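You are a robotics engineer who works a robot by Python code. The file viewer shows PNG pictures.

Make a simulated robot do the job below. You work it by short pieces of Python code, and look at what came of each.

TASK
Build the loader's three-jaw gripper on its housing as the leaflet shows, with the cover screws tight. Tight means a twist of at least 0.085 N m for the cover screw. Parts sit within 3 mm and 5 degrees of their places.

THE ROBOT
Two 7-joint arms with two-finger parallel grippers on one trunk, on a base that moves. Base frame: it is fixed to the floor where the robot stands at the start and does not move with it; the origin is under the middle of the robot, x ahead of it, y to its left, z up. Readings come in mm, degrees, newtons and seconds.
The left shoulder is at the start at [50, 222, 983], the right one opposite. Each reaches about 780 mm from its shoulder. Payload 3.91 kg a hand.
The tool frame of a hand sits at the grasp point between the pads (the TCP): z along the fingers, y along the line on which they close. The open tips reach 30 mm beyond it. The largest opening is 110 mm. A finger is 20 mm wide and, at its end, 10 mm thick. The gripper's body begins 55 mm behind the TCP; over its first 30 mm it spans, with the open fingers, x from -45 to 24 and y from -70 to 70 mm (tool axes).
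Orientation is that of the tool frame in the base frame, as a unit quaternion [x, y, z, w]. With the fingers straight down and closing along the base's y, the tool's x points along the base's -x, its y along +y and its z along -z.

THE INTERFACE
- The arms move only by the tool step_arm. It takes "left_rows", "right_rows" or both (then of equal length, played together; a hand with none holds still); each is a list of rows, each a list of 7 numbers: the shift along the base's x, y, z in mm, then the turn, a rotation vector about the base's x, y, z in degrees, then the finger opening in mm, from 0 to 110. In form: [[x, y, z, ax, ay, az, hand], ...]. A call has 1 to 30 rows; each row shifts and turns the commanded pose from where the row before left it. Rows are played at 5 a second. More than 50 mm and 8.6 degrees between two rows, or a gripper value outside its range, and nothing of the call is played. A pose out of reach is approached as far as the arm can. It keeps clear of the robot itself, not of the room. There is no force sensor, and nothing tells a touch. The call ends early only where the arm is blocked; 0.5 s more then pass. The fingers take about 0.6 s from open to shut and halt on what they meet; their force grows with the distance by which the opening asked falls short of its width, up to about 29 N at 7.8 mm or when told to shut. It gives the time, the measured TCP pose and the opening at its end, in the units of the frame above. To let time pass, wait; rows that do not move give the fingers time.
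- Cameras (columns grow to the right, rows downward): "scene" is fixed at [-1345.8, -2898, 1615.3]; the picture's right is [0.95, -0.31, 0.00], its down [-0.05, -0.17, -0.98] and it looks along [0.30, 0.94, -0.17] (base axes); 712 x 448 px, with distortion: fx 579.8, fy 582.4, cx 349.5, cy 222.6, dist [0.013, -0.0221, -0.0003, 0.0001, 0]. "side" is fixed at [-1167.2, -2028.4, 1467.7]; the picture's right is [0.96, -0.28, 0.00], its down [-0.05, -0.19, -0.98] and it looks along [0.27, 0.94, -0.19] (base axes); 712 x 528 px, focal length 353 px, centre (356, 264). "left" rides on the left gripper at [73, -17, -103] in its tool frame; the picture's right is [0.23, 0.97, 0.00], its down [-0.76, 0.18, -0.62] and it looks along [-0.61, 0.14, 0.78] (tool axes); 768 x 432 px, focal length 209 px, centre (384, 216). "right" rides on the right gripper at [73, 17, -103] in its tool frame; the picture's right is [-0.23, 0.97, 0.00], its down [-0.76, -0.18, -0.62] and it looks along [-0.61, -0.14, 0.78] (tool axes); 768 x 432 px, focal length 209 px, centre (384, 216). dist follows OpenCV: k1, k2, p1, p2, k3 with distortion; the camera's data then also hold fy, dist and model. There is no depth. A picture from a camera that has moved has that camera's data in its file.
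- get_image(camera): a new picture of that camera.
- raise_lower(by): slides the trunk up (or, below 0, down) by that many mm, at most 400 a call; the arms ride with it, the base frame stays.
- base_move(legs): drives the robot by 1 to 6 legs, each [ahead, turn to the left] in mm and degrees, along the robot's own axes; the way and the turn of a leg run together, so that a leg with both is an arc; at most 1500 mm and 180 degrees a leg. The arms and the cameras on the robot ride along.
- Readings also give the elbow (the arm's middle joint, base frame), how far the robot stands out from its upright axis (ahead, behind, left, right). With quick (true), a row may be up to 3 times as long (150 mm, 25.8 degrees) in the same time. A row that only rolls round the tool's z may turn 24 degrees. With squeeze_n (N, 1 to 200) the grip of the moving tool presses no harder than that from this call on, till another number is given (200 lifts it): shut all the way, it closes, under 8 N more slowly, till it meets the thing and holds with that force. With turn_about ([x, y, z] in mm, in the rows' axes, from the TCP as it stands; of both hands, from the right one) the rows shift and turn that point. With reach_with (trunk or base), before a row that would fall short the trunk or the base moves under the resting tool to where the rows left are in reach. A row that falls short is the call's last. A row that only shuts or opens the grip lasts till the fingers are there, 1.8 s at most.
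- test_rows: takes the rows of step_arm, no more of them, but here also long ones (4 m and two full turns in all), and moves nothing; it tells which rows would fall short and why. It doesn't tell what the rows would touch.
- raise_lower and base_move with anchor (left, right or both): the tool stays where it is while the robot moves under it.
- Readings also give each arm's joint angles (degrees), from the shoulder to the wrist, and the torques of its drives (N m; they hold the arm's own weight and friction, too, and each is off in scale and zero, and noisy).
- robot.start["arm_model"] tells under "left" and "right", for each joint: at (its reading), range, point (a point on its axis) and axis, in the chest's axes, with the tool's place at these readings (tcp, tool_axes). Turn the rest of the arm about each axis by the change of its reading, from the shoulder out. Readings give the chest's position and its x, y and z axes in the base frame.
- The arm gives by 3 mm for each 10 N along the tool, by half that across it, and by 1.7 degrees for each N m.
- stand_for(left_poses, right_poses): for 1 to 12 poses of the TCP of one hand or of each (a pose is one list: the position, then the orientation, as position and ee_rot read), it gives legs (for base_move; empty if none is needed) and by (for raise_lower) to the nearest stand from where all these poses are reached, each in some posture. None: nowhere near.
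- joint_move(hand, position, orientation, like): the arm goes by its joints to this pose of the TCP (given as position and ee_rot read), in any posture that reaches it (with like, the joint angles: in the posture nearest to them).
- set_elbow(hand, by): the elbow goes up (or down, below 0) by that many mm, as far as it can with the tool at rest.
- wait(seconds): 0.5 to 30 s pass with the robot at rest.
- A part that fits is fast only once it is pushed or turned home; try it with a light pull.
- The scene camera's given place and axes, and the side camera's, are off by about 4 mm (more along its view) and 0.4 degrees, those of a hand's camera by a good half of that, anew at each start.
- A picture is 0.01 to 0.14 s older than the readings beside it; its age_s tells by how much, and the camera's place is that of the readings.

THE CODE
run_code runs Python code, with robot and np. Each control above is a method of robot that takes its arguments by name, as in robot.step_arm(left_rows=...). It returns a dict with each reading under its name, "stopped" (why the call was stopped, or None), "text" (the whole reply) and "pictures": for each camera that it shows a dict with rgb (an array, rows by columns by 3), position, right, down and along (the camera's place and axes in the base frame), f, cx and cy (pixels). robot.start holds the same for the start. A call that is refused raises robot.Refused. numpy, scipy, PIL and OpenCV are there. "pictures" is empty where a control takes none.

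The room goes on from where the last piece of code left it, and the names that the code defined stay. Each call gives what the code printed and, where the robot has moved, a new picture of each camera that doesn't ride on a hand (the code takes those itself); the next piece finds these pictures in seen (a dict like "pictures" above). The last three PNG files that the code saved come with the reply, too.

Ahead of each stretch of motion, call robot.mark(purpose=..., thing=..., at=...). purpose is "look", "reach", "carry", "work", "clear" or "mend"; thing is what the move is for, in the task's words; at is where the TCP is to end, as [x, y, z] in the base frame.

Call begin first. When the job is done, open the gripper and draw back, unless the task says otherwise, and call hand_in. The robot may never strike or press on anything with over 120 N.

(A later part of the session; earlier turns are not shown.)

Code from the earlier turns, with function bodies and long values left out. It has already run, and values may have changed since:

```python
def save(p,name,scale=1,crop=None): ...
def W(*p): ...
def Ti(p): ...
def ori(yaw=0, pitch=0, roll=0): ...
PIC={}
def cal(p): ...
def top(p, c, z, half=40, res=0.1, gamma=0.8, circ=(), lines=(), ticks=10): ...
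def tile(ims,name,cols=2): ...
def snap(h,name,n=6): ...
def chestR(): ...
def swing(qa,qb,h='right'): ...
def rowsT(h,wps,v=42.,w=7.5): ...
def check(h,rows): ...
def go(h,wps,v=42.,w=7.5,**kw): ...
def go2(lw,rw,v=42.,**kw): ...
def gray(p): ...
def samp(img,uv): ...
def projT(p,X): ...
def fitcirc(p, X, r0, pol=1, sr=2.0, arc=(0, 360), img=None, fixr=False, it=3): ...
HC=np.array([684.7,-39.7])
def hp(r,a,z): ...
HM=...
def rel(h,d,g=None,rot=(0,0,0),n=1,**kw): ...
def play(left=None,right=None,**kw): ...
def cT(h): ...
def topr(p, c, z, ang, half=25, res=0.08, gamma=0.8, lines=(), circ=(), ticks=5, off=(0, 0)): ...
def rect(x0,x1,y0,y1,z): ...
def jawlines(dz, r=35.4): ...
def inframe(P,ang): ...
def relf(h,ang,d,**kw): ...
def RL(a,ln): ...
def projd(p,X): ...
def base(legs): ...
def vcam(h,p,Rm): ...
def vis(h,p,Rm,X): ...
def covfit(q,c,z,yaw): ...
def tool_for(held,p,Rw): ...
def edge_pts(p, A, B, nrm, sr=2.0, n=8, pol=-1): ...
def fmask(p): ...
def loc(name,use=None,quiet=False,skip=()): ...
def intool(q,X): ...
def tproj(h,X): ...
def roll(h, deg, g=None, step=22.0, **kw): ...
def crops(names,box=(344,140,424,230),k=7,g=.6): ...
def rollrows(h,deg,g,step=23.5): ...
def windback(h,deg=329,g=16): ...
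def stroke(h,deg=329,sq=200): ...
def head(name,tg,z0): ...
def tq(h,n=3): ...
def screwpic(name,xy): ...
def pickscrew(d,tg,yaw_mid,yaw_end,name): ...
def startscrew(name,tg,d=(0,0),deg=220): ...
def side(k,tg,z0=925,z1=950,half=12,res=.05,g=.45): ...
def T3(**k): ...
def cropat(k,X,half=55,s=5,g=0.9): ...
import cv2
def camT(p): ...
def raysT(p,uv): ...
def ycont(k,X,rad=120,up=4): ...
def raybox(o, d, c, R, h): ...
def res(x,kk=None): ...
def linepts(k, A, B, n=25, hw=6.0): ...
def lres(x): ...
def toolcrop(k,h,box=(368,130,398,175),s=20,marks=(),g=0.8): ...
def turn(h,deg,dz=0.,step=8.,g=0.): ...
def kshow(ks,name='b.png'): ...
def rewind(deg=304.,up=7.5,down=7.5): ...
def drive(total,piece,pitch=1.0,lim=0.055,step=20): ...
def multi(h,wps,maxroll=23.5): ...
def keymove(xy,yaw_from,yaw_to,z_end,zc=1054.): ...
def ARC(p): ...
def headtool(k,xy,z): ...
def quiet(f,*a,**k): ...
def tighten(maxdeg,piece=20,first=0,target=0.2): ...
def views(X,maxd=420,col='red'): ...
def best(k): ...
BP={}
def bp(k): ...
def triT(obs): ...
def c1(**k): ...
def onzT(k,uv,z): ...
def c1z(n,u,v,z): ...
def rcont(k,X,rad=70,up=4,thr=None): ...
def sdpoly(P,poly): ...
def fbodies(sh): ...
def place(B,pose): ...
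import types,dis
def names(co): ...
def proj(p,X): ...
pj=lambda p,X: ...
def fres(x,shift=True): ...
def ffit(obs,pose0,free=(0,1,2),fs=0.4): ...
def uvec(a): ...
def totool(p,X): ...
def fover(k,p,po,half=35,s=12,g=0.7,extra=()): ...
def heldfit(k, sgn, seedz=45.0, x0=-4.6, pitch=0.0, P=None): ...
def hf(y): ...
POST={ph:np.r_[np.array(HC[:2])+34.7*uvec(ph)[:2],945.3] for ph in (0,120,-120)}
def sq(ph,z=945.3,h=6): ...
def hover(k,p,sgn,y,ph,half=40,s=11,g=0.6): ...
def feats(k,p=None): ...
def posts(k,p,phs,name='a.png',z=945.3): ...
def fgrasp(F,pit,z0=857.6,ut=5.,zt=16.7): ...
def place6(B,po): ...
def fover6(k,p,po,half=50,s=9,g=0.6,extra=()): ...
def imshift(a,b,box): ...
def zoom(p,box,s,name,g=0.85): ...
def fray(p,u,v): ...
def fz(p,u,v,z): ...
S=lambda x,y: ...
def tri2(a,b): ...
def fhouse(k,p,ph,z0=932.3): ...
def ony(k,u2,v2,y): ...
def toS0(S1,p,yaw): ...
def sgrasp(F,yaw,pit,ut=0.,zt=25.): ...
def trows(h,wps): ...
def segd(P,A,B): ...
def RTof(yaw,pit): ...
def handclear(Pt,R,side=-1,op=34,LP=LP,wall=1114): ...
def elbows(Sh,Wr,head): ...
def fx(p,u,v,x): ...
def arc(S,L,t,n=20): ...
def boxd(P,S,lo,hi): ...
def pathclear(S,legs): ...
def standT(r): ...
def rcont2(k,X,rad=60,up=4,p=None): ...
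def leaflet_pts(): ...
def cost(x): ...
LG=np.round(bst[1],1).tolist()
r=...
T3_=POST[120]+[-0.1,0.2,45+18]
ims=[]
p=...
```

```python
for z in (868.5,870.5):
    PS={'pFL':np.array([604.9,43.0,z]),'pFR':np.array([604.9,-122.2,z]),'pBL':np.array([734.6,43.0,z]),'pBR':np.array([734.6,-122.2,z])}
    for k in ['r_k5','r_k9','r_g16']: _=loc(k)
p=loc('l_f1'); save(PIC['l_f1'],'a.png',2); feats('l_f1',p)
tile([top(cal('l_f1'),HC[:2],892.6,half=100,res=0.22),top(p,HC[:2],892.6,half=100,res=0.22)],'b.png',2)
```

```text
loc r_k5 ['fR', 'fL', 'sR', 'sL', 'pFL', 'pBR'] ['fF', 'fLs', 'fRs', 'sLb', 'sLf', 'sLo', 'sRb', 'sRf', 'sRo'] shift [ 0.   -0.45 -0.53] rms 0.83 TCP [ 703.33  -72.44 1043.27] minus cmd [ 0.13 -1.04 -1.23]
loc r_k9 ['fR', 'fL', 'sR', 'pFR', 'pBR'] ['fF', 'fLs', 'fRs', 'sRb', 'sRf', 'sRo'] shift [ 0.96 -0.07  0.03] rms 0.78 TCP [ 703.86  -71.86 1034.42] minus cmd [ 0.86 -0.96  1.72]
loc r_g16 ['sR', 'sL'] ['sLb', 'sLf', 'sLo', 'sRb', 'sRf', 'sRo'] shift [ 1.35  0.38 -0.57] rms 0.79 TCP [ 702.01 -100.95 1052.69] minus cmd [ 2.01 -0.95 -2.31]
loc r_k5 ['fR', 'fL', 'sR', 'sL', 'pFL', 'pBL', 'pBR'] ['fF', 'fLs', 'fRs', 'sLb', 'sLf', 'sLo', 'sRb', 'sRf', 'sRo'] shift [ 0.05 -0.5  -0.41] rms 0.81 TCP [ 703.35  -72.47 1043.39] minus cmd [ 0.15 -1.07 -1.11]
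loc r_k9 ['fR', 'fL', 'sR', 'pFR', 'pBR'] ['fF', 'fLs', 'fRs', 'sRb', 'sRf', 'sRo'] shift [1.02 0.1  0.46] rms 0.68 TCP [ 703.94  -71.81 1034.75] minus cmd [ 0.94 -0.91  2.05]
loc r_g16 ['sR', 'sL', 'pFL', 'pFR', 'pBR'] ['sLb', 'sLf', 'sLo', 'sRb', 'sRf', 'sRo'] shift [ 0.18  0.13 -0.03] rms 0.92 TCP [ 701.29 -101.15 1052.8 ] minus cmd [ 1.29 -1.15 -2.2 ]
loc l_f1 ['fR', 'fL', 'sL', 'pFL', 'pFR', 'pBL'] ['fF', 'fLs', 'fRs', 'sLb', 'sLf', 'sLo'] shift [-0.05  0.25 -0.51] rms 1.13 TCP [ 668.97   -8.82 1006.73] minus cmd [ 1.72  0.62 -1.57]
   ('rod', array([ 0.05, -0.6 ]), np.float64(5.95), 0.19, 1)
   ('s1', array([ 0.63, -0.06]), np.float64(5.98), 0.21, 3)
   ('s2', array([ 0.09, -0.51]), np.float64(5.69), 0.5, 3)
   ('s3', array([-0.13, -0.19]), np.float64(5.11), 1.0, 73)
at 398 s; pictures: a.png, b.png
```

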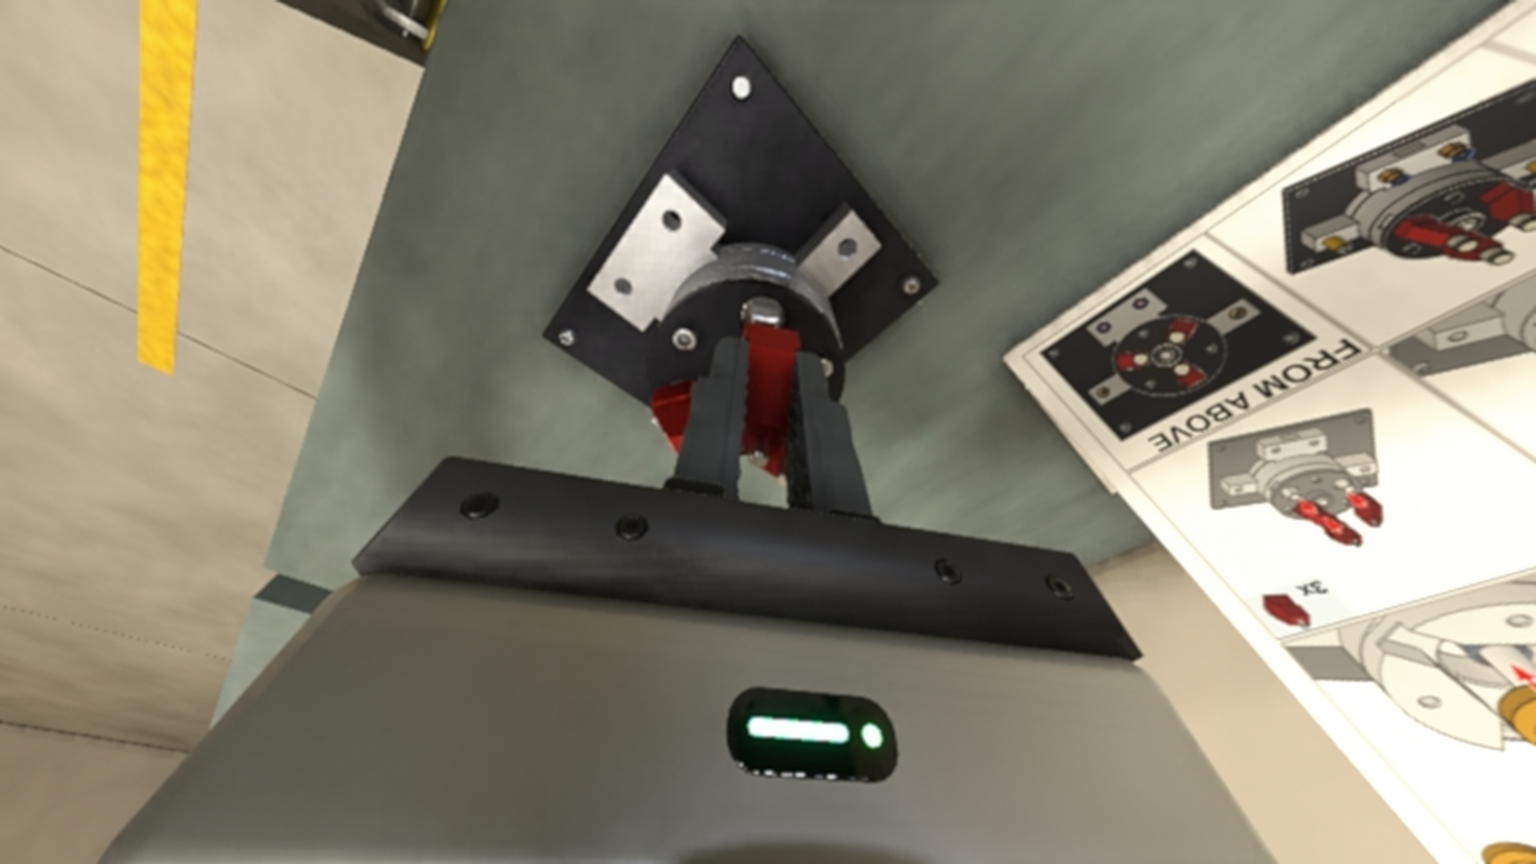

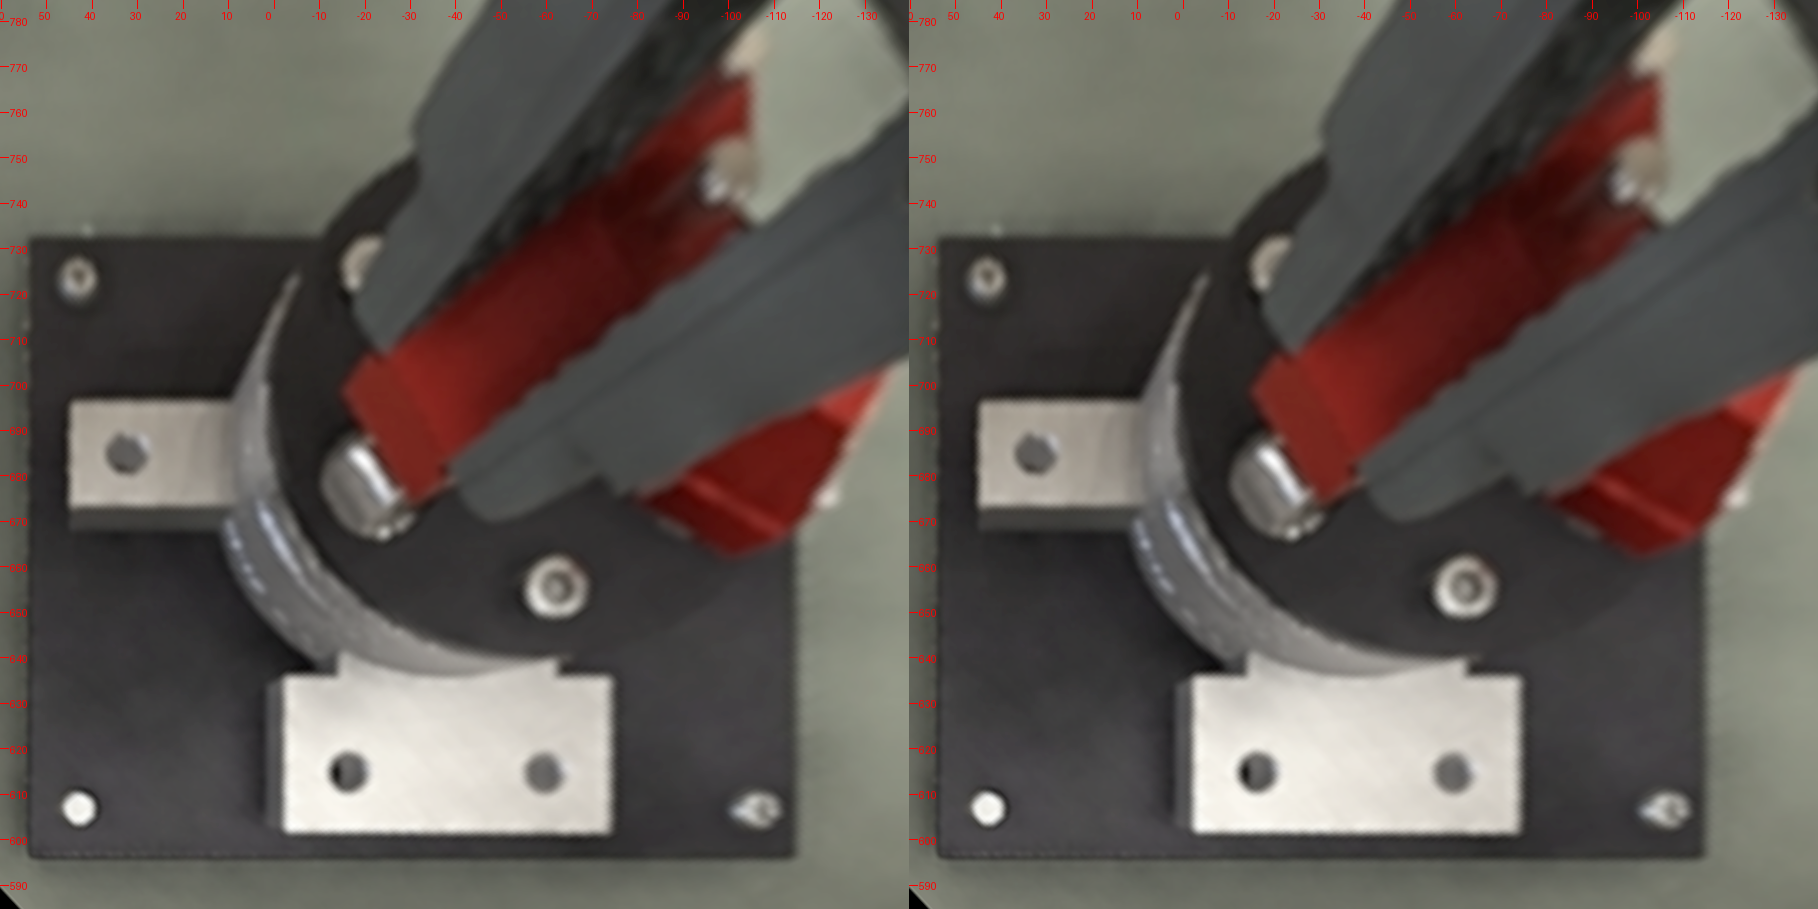

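```python
PS0=dict(PS); PS={}
Q={k:loc(k,quiet=True) for k in ['r_k5','r_k7','r_k8','r_k9','r_k10','r_k15','r_k17','r_k27','r_k29','r_k33','r_f4','r_f6','l_f1']}
for nm,X in PS0.items():
    A=np.zeros((3,3));b=np.zeros(3);R_=[]
    for k,q in Q.items():
        try: c=fitcirc(q,X,3.85,pol=-1,sr=1.5)
        except Exception: continue
        if c is None or c[2]<0.8 or c[3]<40 or abs(c[1]-3.85)>0.5: continue
        o=camT(q)[0]; d=c[0]-o; d/=np.linalg.norm(d); M=np.eye(3)-np.outer(d,d); A+=M;b+=M@o;R_.append((M,o))
    Xn=np.linalg.solve(A+np.diag([0,0,0.05]),b+[0,0,0.05*870]); print(nm,np.round(Xn,2),len(R_),np.round([np.linalg.norm(M@(Xn-o)) for M,o in R_],1)); PS0[nm]=Xn
PS=PS0
for k in ['r_k5','r_k9','r_g16']: _=loc(k)
p=loc('l_f1'); t4=Ti(np.array(p['Pt'])); print('post in tool',np.round(totool(p,POST[120]),2))
tile([fover6('l_f1',p,[*(t4[:2]+0.2*uvec(-59.8)[:2]),-59.8,t4[2]-45,0,0],extra=sq(120)+sq(120,931.8),half=55,s=9)],'a.png',1)
```

```text
pFL [605.78  42.49 871.56] 6 [0.1 0.  0.  0.2 0.1 0.2]
pFR [ 605.7  -121.81  871.95] 6 [0.2 0.2 0.1 0.3 0.3 0.1]
pBL [733.96  42.73 871.4 ] 2 [0.3 0.2]
pBR [ 733.95 -122.11  871.77] 3 [0.2 0.2 0.1]
loc r_k5 ['fR', 'fL', 'sR', 'sL', 'pFL', 'pBL', 'pBR'] ['fF', 'fLs', 'fRs', 'sLb', 'sLf', 'sLo', 'sRb', 'sRf', 'sRo'] shift [ 0.05 -0.44 -0.54] rms 0.65 TCP [ 703.36  -72.43 1043.25] minus cmd [ 0.16 -1.03 -1.25]
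loc r_k9 ['fR', 'fL', 'sR', 'pFR', 'pBR'] ['fF', 'fLs', 'fRs', 'sRb', 'sRf', 'sRo'] shift [ 0.98 -0.08  0.01] rms 0.51 TCP [ 703.88  -71.87 1034.4 ] minus cmd [ 0.88 -0.97  1.7 ]
loc r_g16 ['sR', 'sL', 'pFL', 'pFR', 'pBL', 'pBR'] ['sLb', 'sLf', 'sLo', 'sRb', 'sRf', 'sRo'] shift [ 0.39  0.16 -0.21] rms 0.78 TCP [ 701.41 -101.11 1052.72] minus cmd [ 1.41 -1.11 -2.28]
loc l_f1 ['fR', 'fL', 'sL', 'pFL', 'pFR', 'pBL'] ['fF', 'fLs', 'fRs', 'sLb', 'sLf', 'sLo'] shift [-0.02  0.22 -0.6 ] rms 0.75 TCP [ 669.     -8.86 1006.64] minus cmd [ 1.75  0.59 -1.66]
post in tool [ 0.03 -1.73 61.34]
at 398 s; pictures: a.png
```

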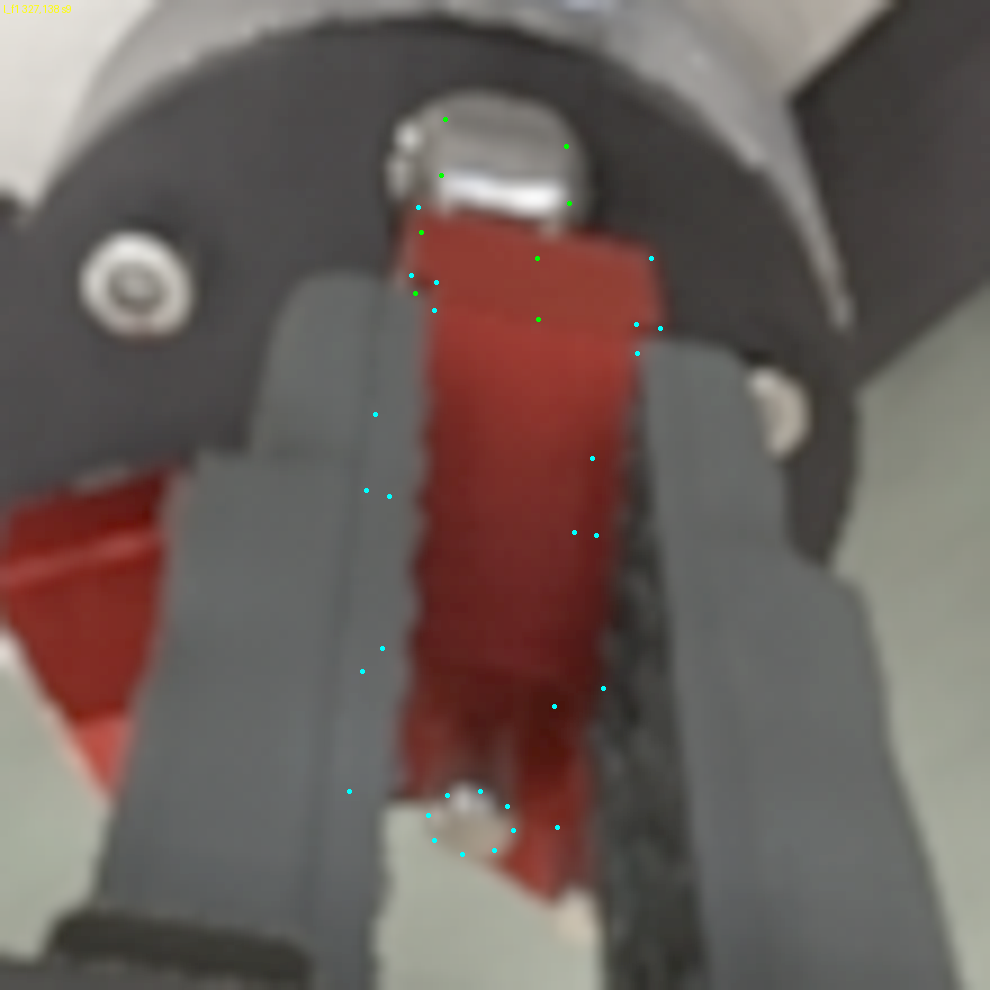

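```python
c0=cT('left')+[-1.65,-0.7,0]
go('left',[(c0+[0,0,-12],ori(-60.2),0.)],v=12)
snap('left','l_f2'); p=loc('l_f2'); pt=totool(p,POST[120]); print('post in tool',np.round(pt,2))
e=np.array([pt[0]+0.2,pt[1]-0.1]); e=e*(np.abs(e)>0.3); d=e[0]*-uvec(-60)+e[1]*uvec(30); print(d)
c0=cT('left')+d
go('left',[(c0+[0,0,-2.5],None,0.),(c0+[0,0,-(pt[2]-45)-4.2],None,0.)],v=3)
snap('left','l_f3'); p=loc('l_f3'); print('post in tool',np.round(totool(p,POST[120]),2))
```

```text
left T [666.8  -9.6 995.6] yaw,pitch,roll [-60.2   0.1  -0.1] w 15.5 q [  95.    6.  -82.  110.  -82.   96. -135.] t 399.1
   meas-cmd [ 1.2  0.6 -0.7] rot [-0.1  0.1 -0. ]
l_f2 cam-tcp [666.2   -9.74 997.13] ypr [-60.15   0.04  -0.12] minus cmd [0.6 0.4 0.8]
loc l_f2 ['fR', 'fL', 'sL', 'pFL', 'pFR', 'pBL'] ['fF', 'fLs', 'fRs', 'sLb', 'sLf', 'sLo'] shift [ 0.56  0.94 -1.95] rms 0.48 TCP [666.73  -8.75 995.14] minus cmd [ 1.13  1.4  -1.16]
post in tool [-1.08  0.17 49.84]
[ 0.44 -0.77  0.  ]
left T [667.9 -10.8 987.6] yaw,pitch,roll [-60.2   0.1  -0.1] w 15.5 q [  94.    6.  -83.  110.  -83.   95. -135.] t 400.4
   meas-cmd [1.9 0.1 0.3] rot [-0.1  0.1 -0. ]
l_f3 cam-tcp [667.17 -10.26 988.53] ypr [-60.04   0.05  -0.14] minus cmd [1.1 0.7 1.3]
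loc l_f3 ['fR', 'fL', 'sL', 'pFL', 'pFR', 'pBL'] ['fF', 'fLs', 'fRs', 'sLb', 'sLf', 'sLo'] shift [ 0.69  0.52 -1.68] rms 0.68 TCP [667.8   -9.76 986.84] minus cmd [ 1.76  1.16 -0.43]
post in tool [ 0.34 -0.25 41.54]
at 400 s; pictures: scene, side
```

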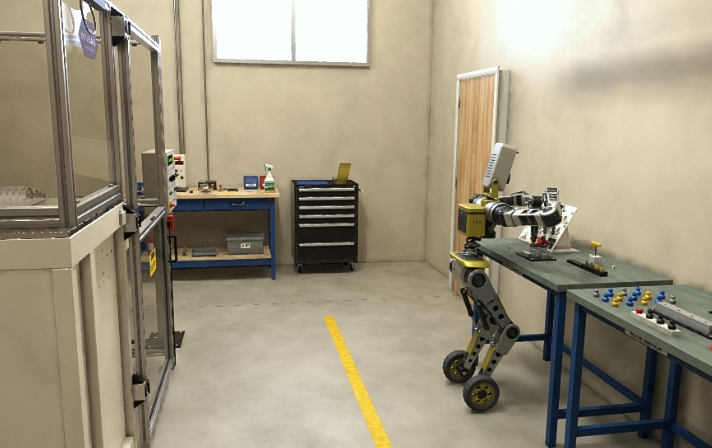

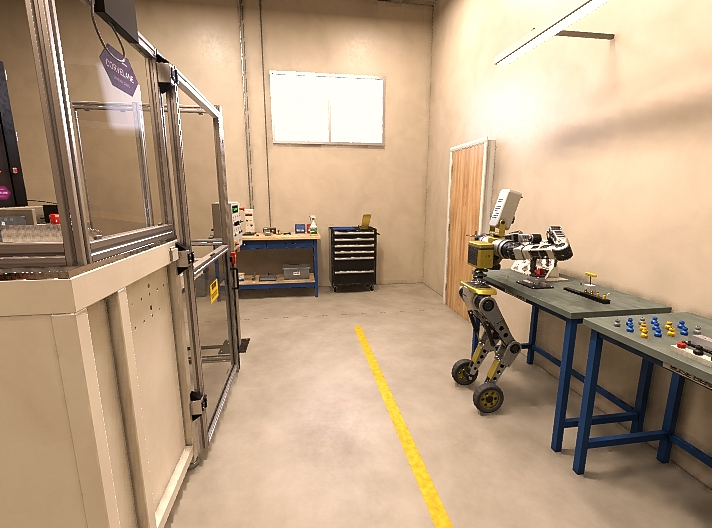

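```python
robot.mark(purpose="work",thing="red finger",at=list(W(667,-10,977)))
go('left',[(cT('left')+[0,0,-4],None,0.)],v=4)
snap('left','l_f4'); p=loc('l_f4'); lag=p['Pt'][2]-cT('left')[2]
if lag<1.0:
    c0=cT('left'); zb=977.5-lag
    go('left',[(np.array([c0[0],c0[1],zb-8.5]),None,0.)],v=3.6)
    snap('left','l_f5'); p5=loc('l_f5')
    zn=p5['Pt'][2]+0.3-lag
    go('left',[(np.array([c0[0],c0[1],zn+2.2]),None,0.)],v=4)
    snap('left','l_f6'); p6=loc('l_f6')
    print(imshift('l_f5','l_f6',(290,80,370,170)),imshift('l_f5','l_f6',(372,180,395,225)),imshift('l_f1','l_f6',(372,180,395,225)))
```

```text
left T [667.9 -11.9 982.5] yaw,pitch,roll [-60.2   0.1  -0.1] w 15.5 q [  94.    6.  -84.  110.  -84.   95. -135.] t 401.2
   meas-cmd [ 1.8 -1.  -0.8] rot [-0.1  0.1 -0. ]
l_f4 cam-tcp [668.24  -9.63 983.84] ypr [-60.15   0.06  -0.16] minus cmd [2.2 1.3 0.6]
loc l_f4 ['fR', 'fL', 'sL', 'pFL', 'pFR', 'pBL'] ['fF', 'fLs', 'fRs', 'sLb', 'sLf', 'sLo'] shift [-0.28 -0.03 -1.48] rms 0.41 TCP [667.93  -9.64 982.34] minus cmd [ 1.89  1.27 -0.93]
left T [668.3 -10.7 977.7] yaw,pitch,roll [-60.2   0.2   0.1] w 15.5 q [  94.    6.  -84.  110.  -85.   94. -135.] t 402.4
   meas-cmd [2.3 0.3 7.8] rot [-0.1 -0.2  0. ]
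l_f5 cam-tcp [668.07  -8.64 978.65] ypr [-60.12   0.26   0.01] minus cmd [2.  2.3 8.7]
loc l_f5 ['fR', 'fL', 'sL', 'pFL', 'pFR', 'pBL'] ['fF', 'fLs', 'fRs', 'sLb', 'sLf', 'sLo'] shift [-0.42 -1.05 -1.49] rms 0.73 TCP [667.6   -9.71 977.14] minus cmd [1.56 1.21 7.21]
left T [668.2 -10.6 978.2] yaw,pitch,roll [-60.2  -0.    0. ] w 15.5 q [  94.    6.  -84.  110.  -84.   95. -135.] t 403.5
   meas-cmd [ 2.2  0.3 -2.4] rot [ 0. -0. -0.]
l_f6 cam-tcp [666.61 -10.12 978.96] ypr [-60.05   0.13  -0.06] minus cmd [ 0.6  0.8 -1.6]
loc l_f6 ['fR', 'fL', 'sL', 'pFL', 'pFR', 'pBL'] ['fF', 'fLs', 'fRs', 'sLb', 'sLf', 'sLo'] shift [ 0.8   0.58 -1.06] rms 0.7 TCP [667.39  -9.5  977.86] minus cmd [ 1.35  1.41 -2.71]
[0.34 0.34] [-0.02  0.13] [0.05 0.37]
at 403 s; pictures: scene, side
```

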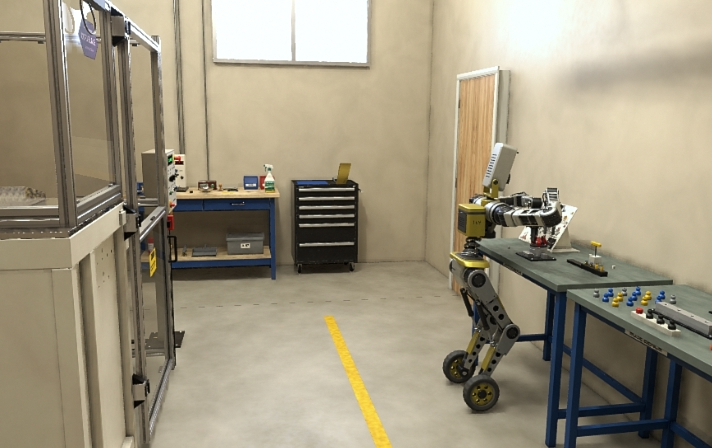

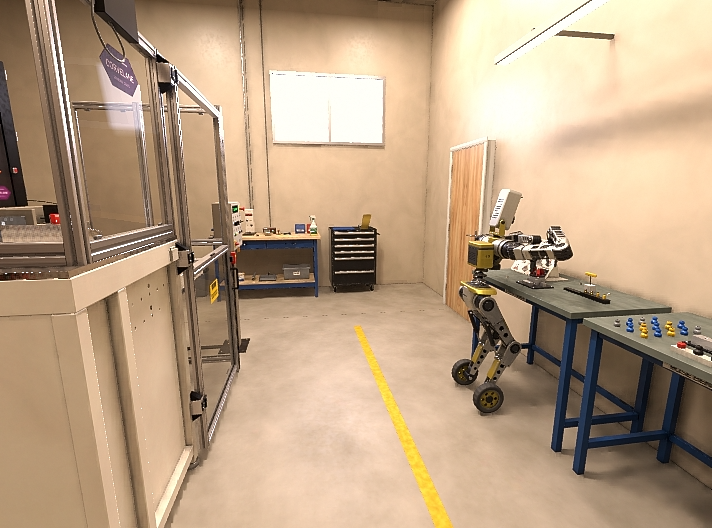

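```python
go('left',[(cT('left')+[0,0,0.8],None,0.)],v=4)
snap('left','l_f7'); p7=loc('l_f7')
def homz(a,b,box):
    A=cv2.cvtColor(PIC[a]['rgb'],cv2.COLOR_RGB2GRAY).astype(np.float32)[box[1]:box[3],box[0]:box[2]]
    B=cv2.cvtColor(PIC[b]['rgb'],cv2.COLOR_RGB2GRAY).astype(np.float32)[box[1]:box[3],box[0]:box[2]]
    w=np.eye(2,3,dtype=np.float32); cv2.findTransformECC(A,B,w,cv2.MOTION_AFFINE,(3,200,1e-7),None,3); return round((np.sqrt(np.linalg.det(w[:,:2]))-1)*-200,2)
for a,b in (('l_f4','l_f5'),('l_f5','l_f6'),('l_f6','l_f7')): print(a,b,'rise mm',homz(a,b,(270,20,470,165)),imshift(a,b,(325,160,352,195)))
```

```text
left T [668.2 -10.6 978.2] yaw,pitch,roll [-60.2  -0.    0. ] w 15.5 q [  94.    6.  -84.  110.  -84.   95. -135.] t 403.8
   meas-cmd [ 2.2  0.3 -3.2] rot [ 0. -0. -0.]
l_f7 cam-tcp [666.6  -10.16 979.03] ypr [-60.11   0.11  -0.08] minus cmd [ 0.6  0.8 -2.3]
loc l_f7 ['fR', 'fL', 'sL', 'pFL', 'pFR', 'pBL'] ['fF', 'fLs', 'fRs', 'sLb', 'sLf', 'sLo'] shift [ 0.83  0.57 -1.17] rms 0.67 TCP [667.43  -9.53 977.83] minus cmd [ 1.39  1.38 -3.54]
l_f4 l_f5 rise mm -4.52 [-0.87  3.28]
l_f5 l_f6 rise mm 0.99 [0.04 0.02]
l_f6 l_f7 rise mm 0.0 [0.05 0.05]
at 404 s; pictures: scene, side
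```

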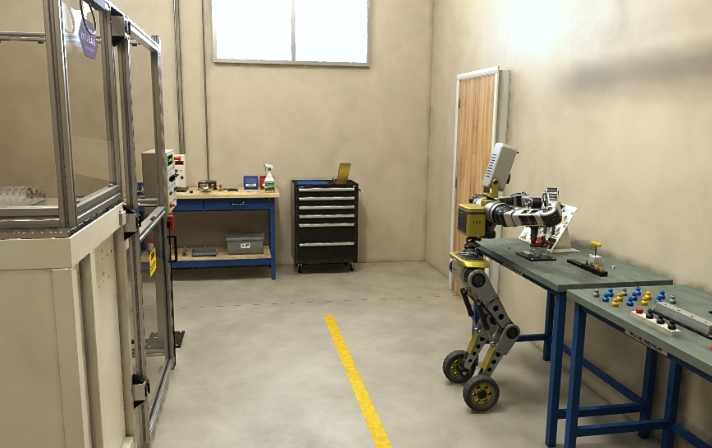

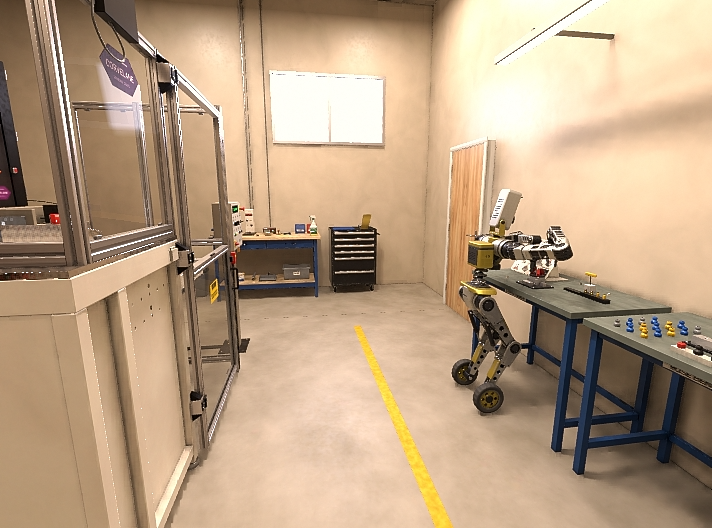

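```python
PADS0=[np.array([612,190,875.]),np.array([959,-347,875.]),np.array([993,-76,875.])]
VP=[views(X,col='white') for X in PADS0]
for v in VP: print(v)
ims=[cropat(k,X+[0,0,-5],half=24,s=10) for k,X in [('r_k5',PADS0[0]),('r_g16',PADS0[0]),('l_e6',PADS0[0]),('r_k4',PADS0[1]),('r_c1',PADS0[1]),('r_g2',PADS0[2]),('r_f2',PADS0[2]),('r_k9',PADS0[2])]]
tile(ims,'a.png',4)
zoom(PIC['l_e6'],(140,30,280,170),7,'b.png')
```

```text
[('pl1', 370, -78, 74), ('pr1', 411, -100, 51), ('l_s1', 250, -89, 40), ('l_s2', 219, -89, 35), ('l_s3', 219, -89, 35), ('l_b3', 243, -89, 39), ('l_b4', 219, -89, 35), ('l_b5', 219, -89, 35), ('l_jB', 205, 3, 40), ('l_jB2', 175, 2, 34), ('l_jB3', 175, 2, 34), ('l_jC4', 242, -49, 36), ('l_jC5', 229, -49, 34), ('l_jC6', 227, -50, 33), ('l_jC8', 298, -50, 44), ('l_park2', 283, -10, 65), ('r_c4', 301, -65, 39), ('r_c5', 279, -65, 36), ('r_c6', 275, -65, 35), ('r_c7', 274, -65, 35), ('r_c8', 302, -61, 40), ('r_v2', 159, -99, 42), ('r_v3a', 148, -99, 40), ('r_k5', 245, -85, 43), ('r_k6', 240, -85, 43), ('r_k10', 308, -83, 40), ('r_k12', 307, -83, 40), ('r_k15', 306, -80, 46), ('r_k16', 301, -80, 45), ('r_k19', 305, -80, 45), ('r_k21', 304, -80, 45), ('r_k23', 303, -80, 45), ('r_k25', 289, -81, 45), ('r_k26', 186, -85, 52), ('r_k27', 359, -90, 42), ('r_k28', 358, -91, 42), ('r_k29', 221, -99, 49), ('r_k320', 352, -91, 42), ('r_k321', 351, -91, 41), ('r_k34', 351, -91, 41), ('r_k36', 212, -99, 48), ('r_g1', 260, -42, 20), ('r_g2', 222, -42, 14), ('r_g3', 222, -42, 14), ('r_g4', 315, -52, 33), ('r_g5', 307, -52, 32), ('r_g6', 309, -51, 31), ('r_g9', 308, -52, 32), ('r_g10', 304, -52, 31), ('r_g7', 299, -52, 30), ('r_g8', 299, -52, 30), ('r_g11', 303, -52, 31), ('r_g12', 308, -52, 32), ('r_g13', 304, -52, 31), ('r_g14', 299, -52, 30), ('r_g15', 300, -52, 30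), ('r_g16', 308, -60, 38), ('l_e2', 334, 47, 23)]
[('l_s1', 286, 142, 27), ('l_s2', 256, 141, 23), ('l_s3', 256, 141, 23), ('l_b3', 276, 142, 26), ('l_b5', 252, 142, 23), ('r_c3', 138, 34, 46), ('r_u1', 131, 124, 38), ('r_u2g', 117, 123, 35), ('r_v1', 138, 134, 41), ('r_v2g', 124, 134, 37), ('r_k1', 293, 104, 54), ('r_k3', 247, 99, 46), ('r_k4', 293, 99, 54), ('r_k5', 355, 142, 33), ('r_k6', 349, 142, 32), ('r_k8', 235, 122, 34), ('r_k10', 253, 144, 34), ('r_k12', 253, 144, 33), ('r_k26', 403, 134, 28), ('r_k38', 282, 99, 52), ('r_k39', 272, 98, 50), ('r_k40', 247, 99, 45)]
[('la', 277, 142, 33), ('r_piston', 270, -147, 27), ('r_jA', 259, -152, 25), ('l_b2', 296, 159, 13), ('r_jA2', 212, -153, 18), ('r_jA3', 212, -153, 18), ('r_jA4', 298, 159, 28), ('r_jA6', 284, 158, 26), ('l_jB4', 263, -169, 30), ('l_jB5', 251, -169, 28), ('l_jB6', 250, -169, 28), ('l_jB7', 251, -169, 28), ('r_park', 269, -147, 37), ('r_park2', 237, -140, 42), ('r_c1', 289, -69, 47), ('r_s1', 128, -167, 36), ('r_s4', 125, -166, 35), ('r_s5', 272, -169, 32), ('r_s6', 258, -169, 30), ('r_s7', 259, -169, 30), ('r_s8', 166, 165, 33), ('r_s9', 174, -167, 32), ('r_t1', 268, -170, 29), ('r_t2', 172, -167, 32), ('r_t3', 174, -167, 32), ('r_t4', 174, -167, 32), ('r_k9', 221, -167, 41), ('r_k10', 379, -173, 36), ('r_k11', 222, -167, 41), ('r_k12', 379, -173, 36), ('r_k13', 218, -166, 41), ('r_k14', 197, -167, 45), ('r_k15', 337, 177, 38), ('r_k16', 334, 177, 37), ('r_k19', 328, 178, 37), ('r_k21', 327, 178, 37), ('r_k23', 326, 178, 37), ('r_k25', 343, 177, 37), ('r_k27', 343, -176, 34), ('r_k28', 343, -176, 34), ('r_k320', 346, -177, 33), ('r_k321', 344, -177, 33), ('r_k34', 344, -177, 33), ('r_k37', 272, 163, 35), ('r_f1', 125, 162, 43), ('r_g1', 126, -158, 68), ('r_g2', 94, -165, 59), ('r_g3', 94, -165, 60)]
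at 404 s; pictures: a.png, b.png
```

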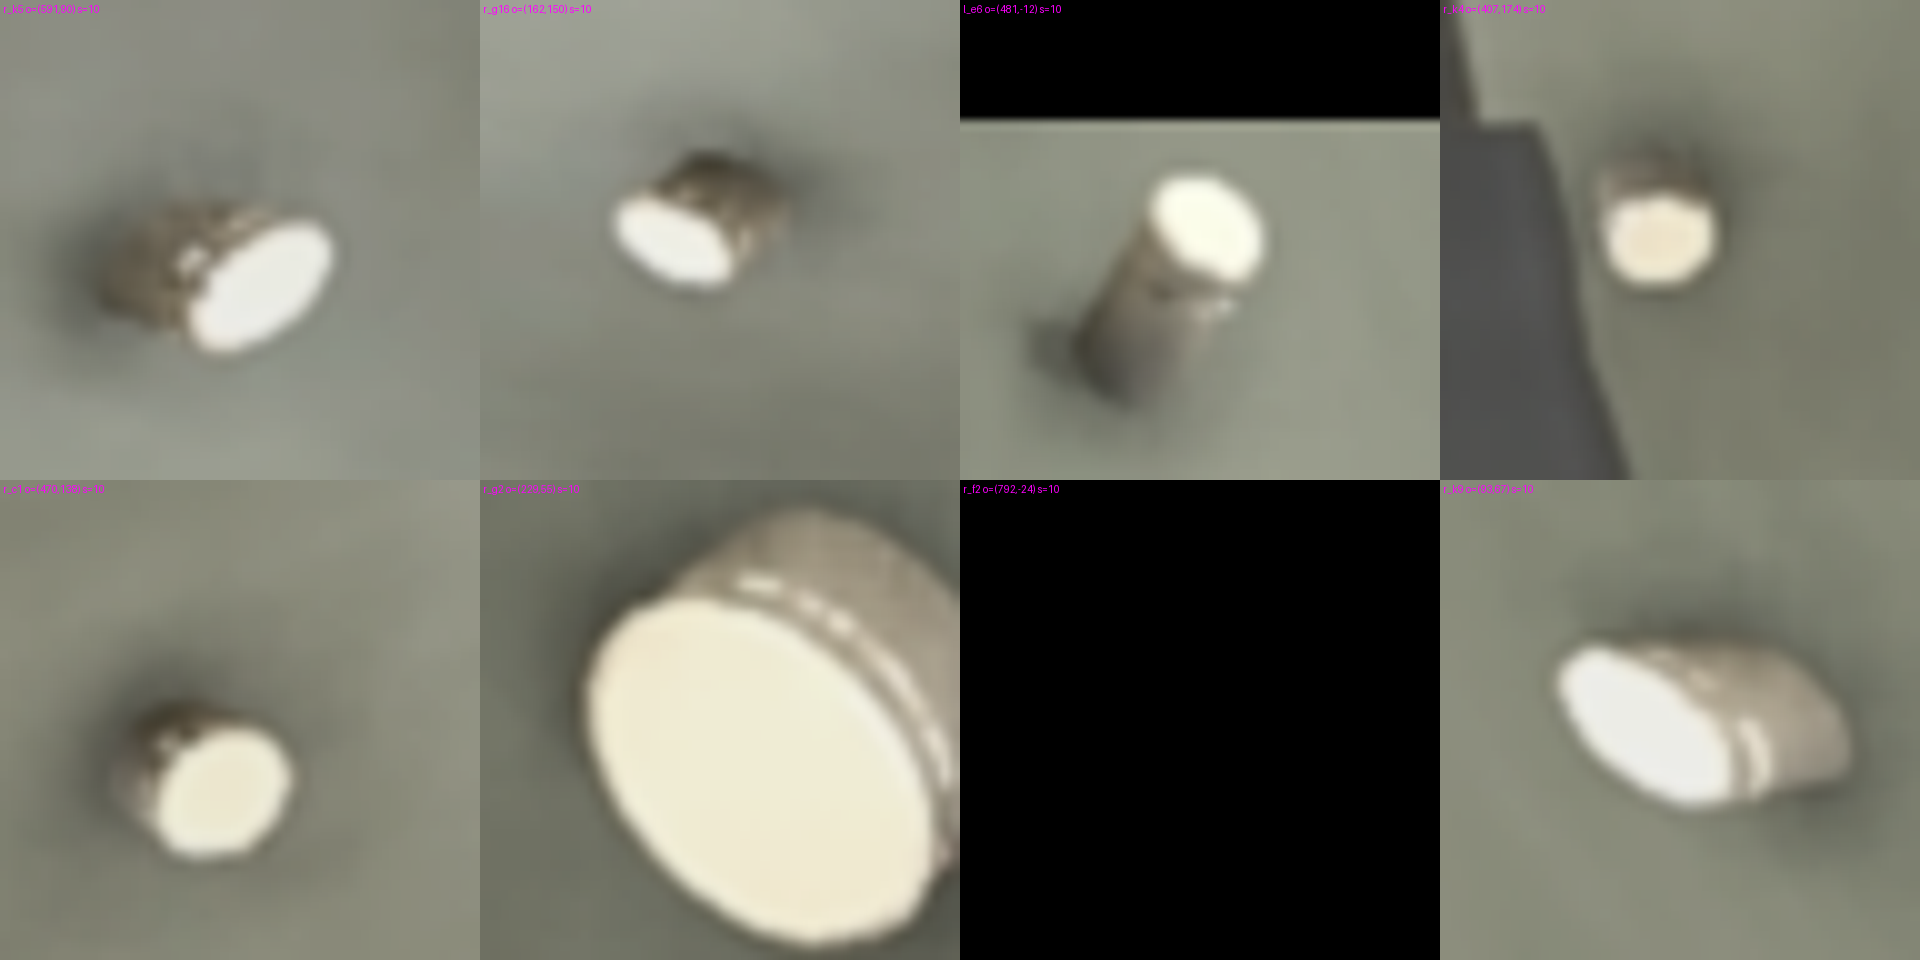

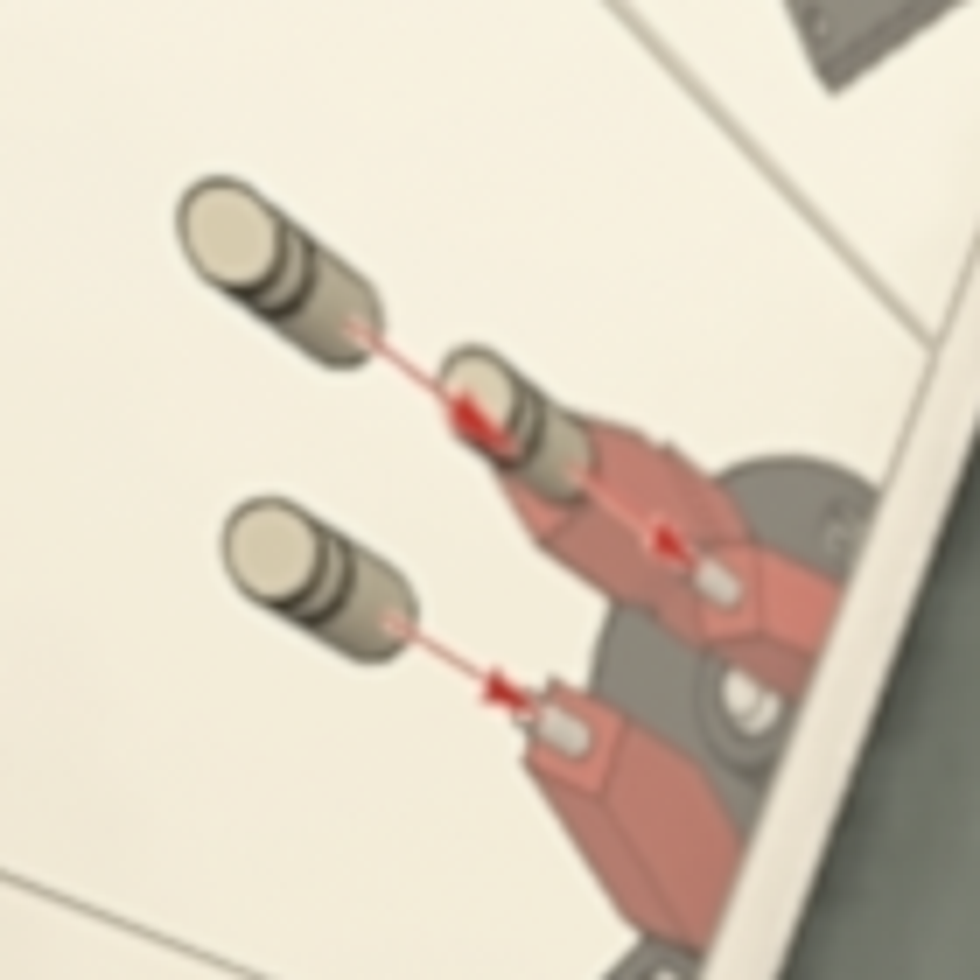

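```python
def blobray(k,X,rad=22,thr=None,p=None):
    p=p or bp(k); uv=projT(p,np.array(X,float)); u0,v0=int(uv[0])-rad,int(uv[1])-rad
    if u0<0 or v0<0 or u0+2*rad>768 or v0+2*rad>432: return None
    c=PIC[k]['rgb'][v0:v0+2*rad,u0:u0+2*rad].astype(np.float32).mean(2); c=cv2.resize(c,None,fx=4,fy=4,interpolation=cv2.INTER_CUBIC)
    hi=np.percentile(c,99); m=(c>(thr or (hi+np.median(c))/2+8)).astype(np.uint8); m=cv2.morphologyEx(m,cv2.MORPH_OPEN,np.ones((7,7),np.uint8))
    n,lab,st,ce=cv2.connectedComponentsWithStats(m)
    if n<2: return None
    l=1+np.argmax(st[1:,4]); ys,xs=np.nonzero(lab==l)
    q=max(cv2.findContours((lab==l).astype(np.uint8),cv2.RETR_EXTERNAL,cv2.CHAIN_APPROX_NONE)[0],key=len)[:,0,:]
    o,d=raysT(p,(q+0.5)/4-0.5+[u0,v0]); Pz=o+d*((X[2]-o[2])/d[:,2])[:,None]
    A=np.c_[2*Pz[:,:2],np.ones(len(Pz))]; s=np.linalg.lstsq(A,(Pz[:,:2]**2).sum(1),rcond=None)[0]; rr=np.sqrt(s[2]+s[0]**2+s[1]**2)
    return o,np.r_[s[:2],X[2]],rr,np.std(np.linalg.norm(Pz[:,:2]-s[:2],axis=1))
def triblob(ks,X,rad=24):
    A=np.zeros((3,3));b=np.zeros(3);R_=[]
    for k in ks:
        t=blobray(k,X,rad)
        if t is None or t[3]>0.5: continue
        d=t[1]-t[0]; d/=np.linalg.norm(d); M=np.eye(3)-np.outer(d,d); A+=M;b+=M@t[0];R_.append((k,M,t[0],t[2]))
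    Xn=np.linalg.solve(A,b); return np.round(Xn,2),[(k,round(float(np.linalg.norm(M@(Xn-o))),1),round(float(r_),1)) for k,M,o,r_ in R_]
BP.clear()
print(triblob(['pl1','l_s2','l_jB','l_jC4','l_park2','r_k5','r_k15','r_k26','r_k29','r_g4','r_g16','l_e2'],[612,190,877]))
print(triblob(['r_c1','r_c3','r_u1','r_v1','r_k1','r_k4','r_k8','r_k38','r_k40','r_k5'],[959,-347,877],rad=28))
print(triblob(['r_park2','r_c1','r_s1','r_s8','r_t3','r_k9','r_k14','r_k37','r_g1','r_f1'],[993,-76,877],rad=34))
```

```text
(array([615.14, 192.64, 872.76]), [('pl1', 1.3, 6.6), ('l_s2', 0.8, 6.8), ('l_jB', 0.4, 6.6), ('l_jC4', 0.4, 6.6), ('l_park2', 1.0, 6.7), ('r_k5', 0.7, 6.4), ('r_k15', 0.5, 6.6), ('r_k29', 0.5, 6.5), ('r_g4', 1.4, 6.7), ('r_g16', 1.0, 6.6), ('l_e2', 1.2, 6.9)])
(array([ 954.69, -342.19,  873.74]), [('r_c1', 1.0, 6.5), ('r_c3', 0.3, 6.4), ('r_u1', 0.6, 6.6), ('r_v1', 1.1, 6.7), ('r_k4', 1.7, 6.8), ('r_k8', 1.7, 6.8), ('r_k38', 2.0, 6.6), ('r_k40', 0.9, 6.7)])
(array([992.19, -75.02, 872.94]), [('r_park2', 0.8, 6.9), ('r_k9', 1.6, 6.9), ('r_k37', 0.9, 6.8), ('r_g1', 0.4, 6.8)])
at 404 s; pictures: none, as the robot has not moved
```

```python
PADS=[np.array([615.1,192.6,873.3]),np.array([954.7,-342.2,873.3]),np.array([992.2,-75.0,873.3])]
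def rgrasp(X,z,yaw,pit,back):
    return np.array([X[0],X[1],z])-back*RTof(yaw,pit)[:,2]
PP=-12.; YL=-25.; YR=-170.
GL=rgrasp(PADS[0],867.6,YL,PP,24.4); GR_=rgrasp(PADS[2],867.6,YR,PP,24.4)
robot.mark(purpose="clear",thing="red finger",at=list(W(667,-10,1025)))
play(left=[[0,0,-3.0,0,0,0,0.],[0,0,0,0,0,0,28.]])
c0=cT('left')
go('left',[(np.array([c0[0],c0[1],1024.]),None,30.)])
snap('left','l_f8')
robot.mark(purpose="reach",thing="pad",at=list(W(*GL)))
lw=[(np.array([655,70,1030.]),ori(-48,-4),30.),(np.array([622,180,975.]),ori(-30,-10),30.),(GL+[0,0,42],ori(YL,PP),30.)]
rw=[(np.array([800,-165,1050.]),ori(-152,-4),30.),(np.array([950,-95,985.]),ori(-166,-10),30.),(GR_+[0,0,42],ori(YR,PP),30.)]
print(trows('left',lw+[(GL,None,30.)]),trows('right',rw+[(GR_,None,30.)]))
r=go2(lw,rw)
snap('left','l_p1'); snap('right','r_p1')
save(PIC['l_p1'],'a.png',2); save(PIC['r_p1'],'b.png',2)
for k,X in (('l_p1',PADS[0]),('r_p1',PADS[2])):
    t=blobray(k,X,p=cal(k)); print(k,np.round(t[1],2),round(t[2],2),round(t[3],2),np.round(Ti(np.array(cal(k)['Pt'])),2))
```

```text
left T [666.9 -10.6 979.9] yaw,pitch,roll [-60.2  -0.1   0.3] w 28.1 q [  94.    6.  -84.  110.  -84.   95. -135.] t 404.5
   meas-cmd [0.9 0.3 1.5] rot [ 0.3 -0.3  0. ]
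left T [ 668.1  -10.7 1023.6] yaw,pitch,roll [-60.2  -0.1   0.3] w 30.3 q [  98.    5.  -79.  108.  -79.   99. -135.] t 405.7
   meas-cmd [ 2.1  0.2 -0.4] rot [ 0.3 -0.3  0. ]
l_f8 cam-tcp [ 667.42  -10.05 1023.5 ] ypr [-60.11  -0.23   0.25] minus cmd [ 1.4  0.9 -0.5]
every row is in reach every row is in reach
left T [619.7 190.8 933.1] yaw,pitch,roll [-25.  -12.2  -0.1] w 30.3 q [  91.   46.  -92.  138.  -80.   93. -112.] t 408.5
right T [987.2 -75.2 934.7] yaw,pitch,roll [-170.1  -11.7   -0.2] w 30.5 q [ 91.  15. -94.  55. -92.  77.  29.] t 408.5
   meas-cmd [-0.   0.4 -0.4] rot [0.  0.2 0. ]
   meas-cmd [-0.   0.7  1.2] rot [ 0.2  0.3 -0.1]
l_p1 cam-tcp [619.65 191.05 934.15] ypr [-24.93 -12.15   0.1 ] minus cmd [-0.   0.6  0.7]
r_p1 cam-tcp [986.81 -72.84 934.73] ypr [-170.25  -11.87   -0.21] minus cmd [-0.4  3.   1.3]
l_p1 [614.27 192.2  873.3 ] 6.94 0.32 [619.65 191.05 934.15]
r_p1 [990.86 -73.03 873.3 ] 6.72 0.17 [986.81 -72.84 934.73]
at 408 s; pictures: scene, side, a.png, b.png
```

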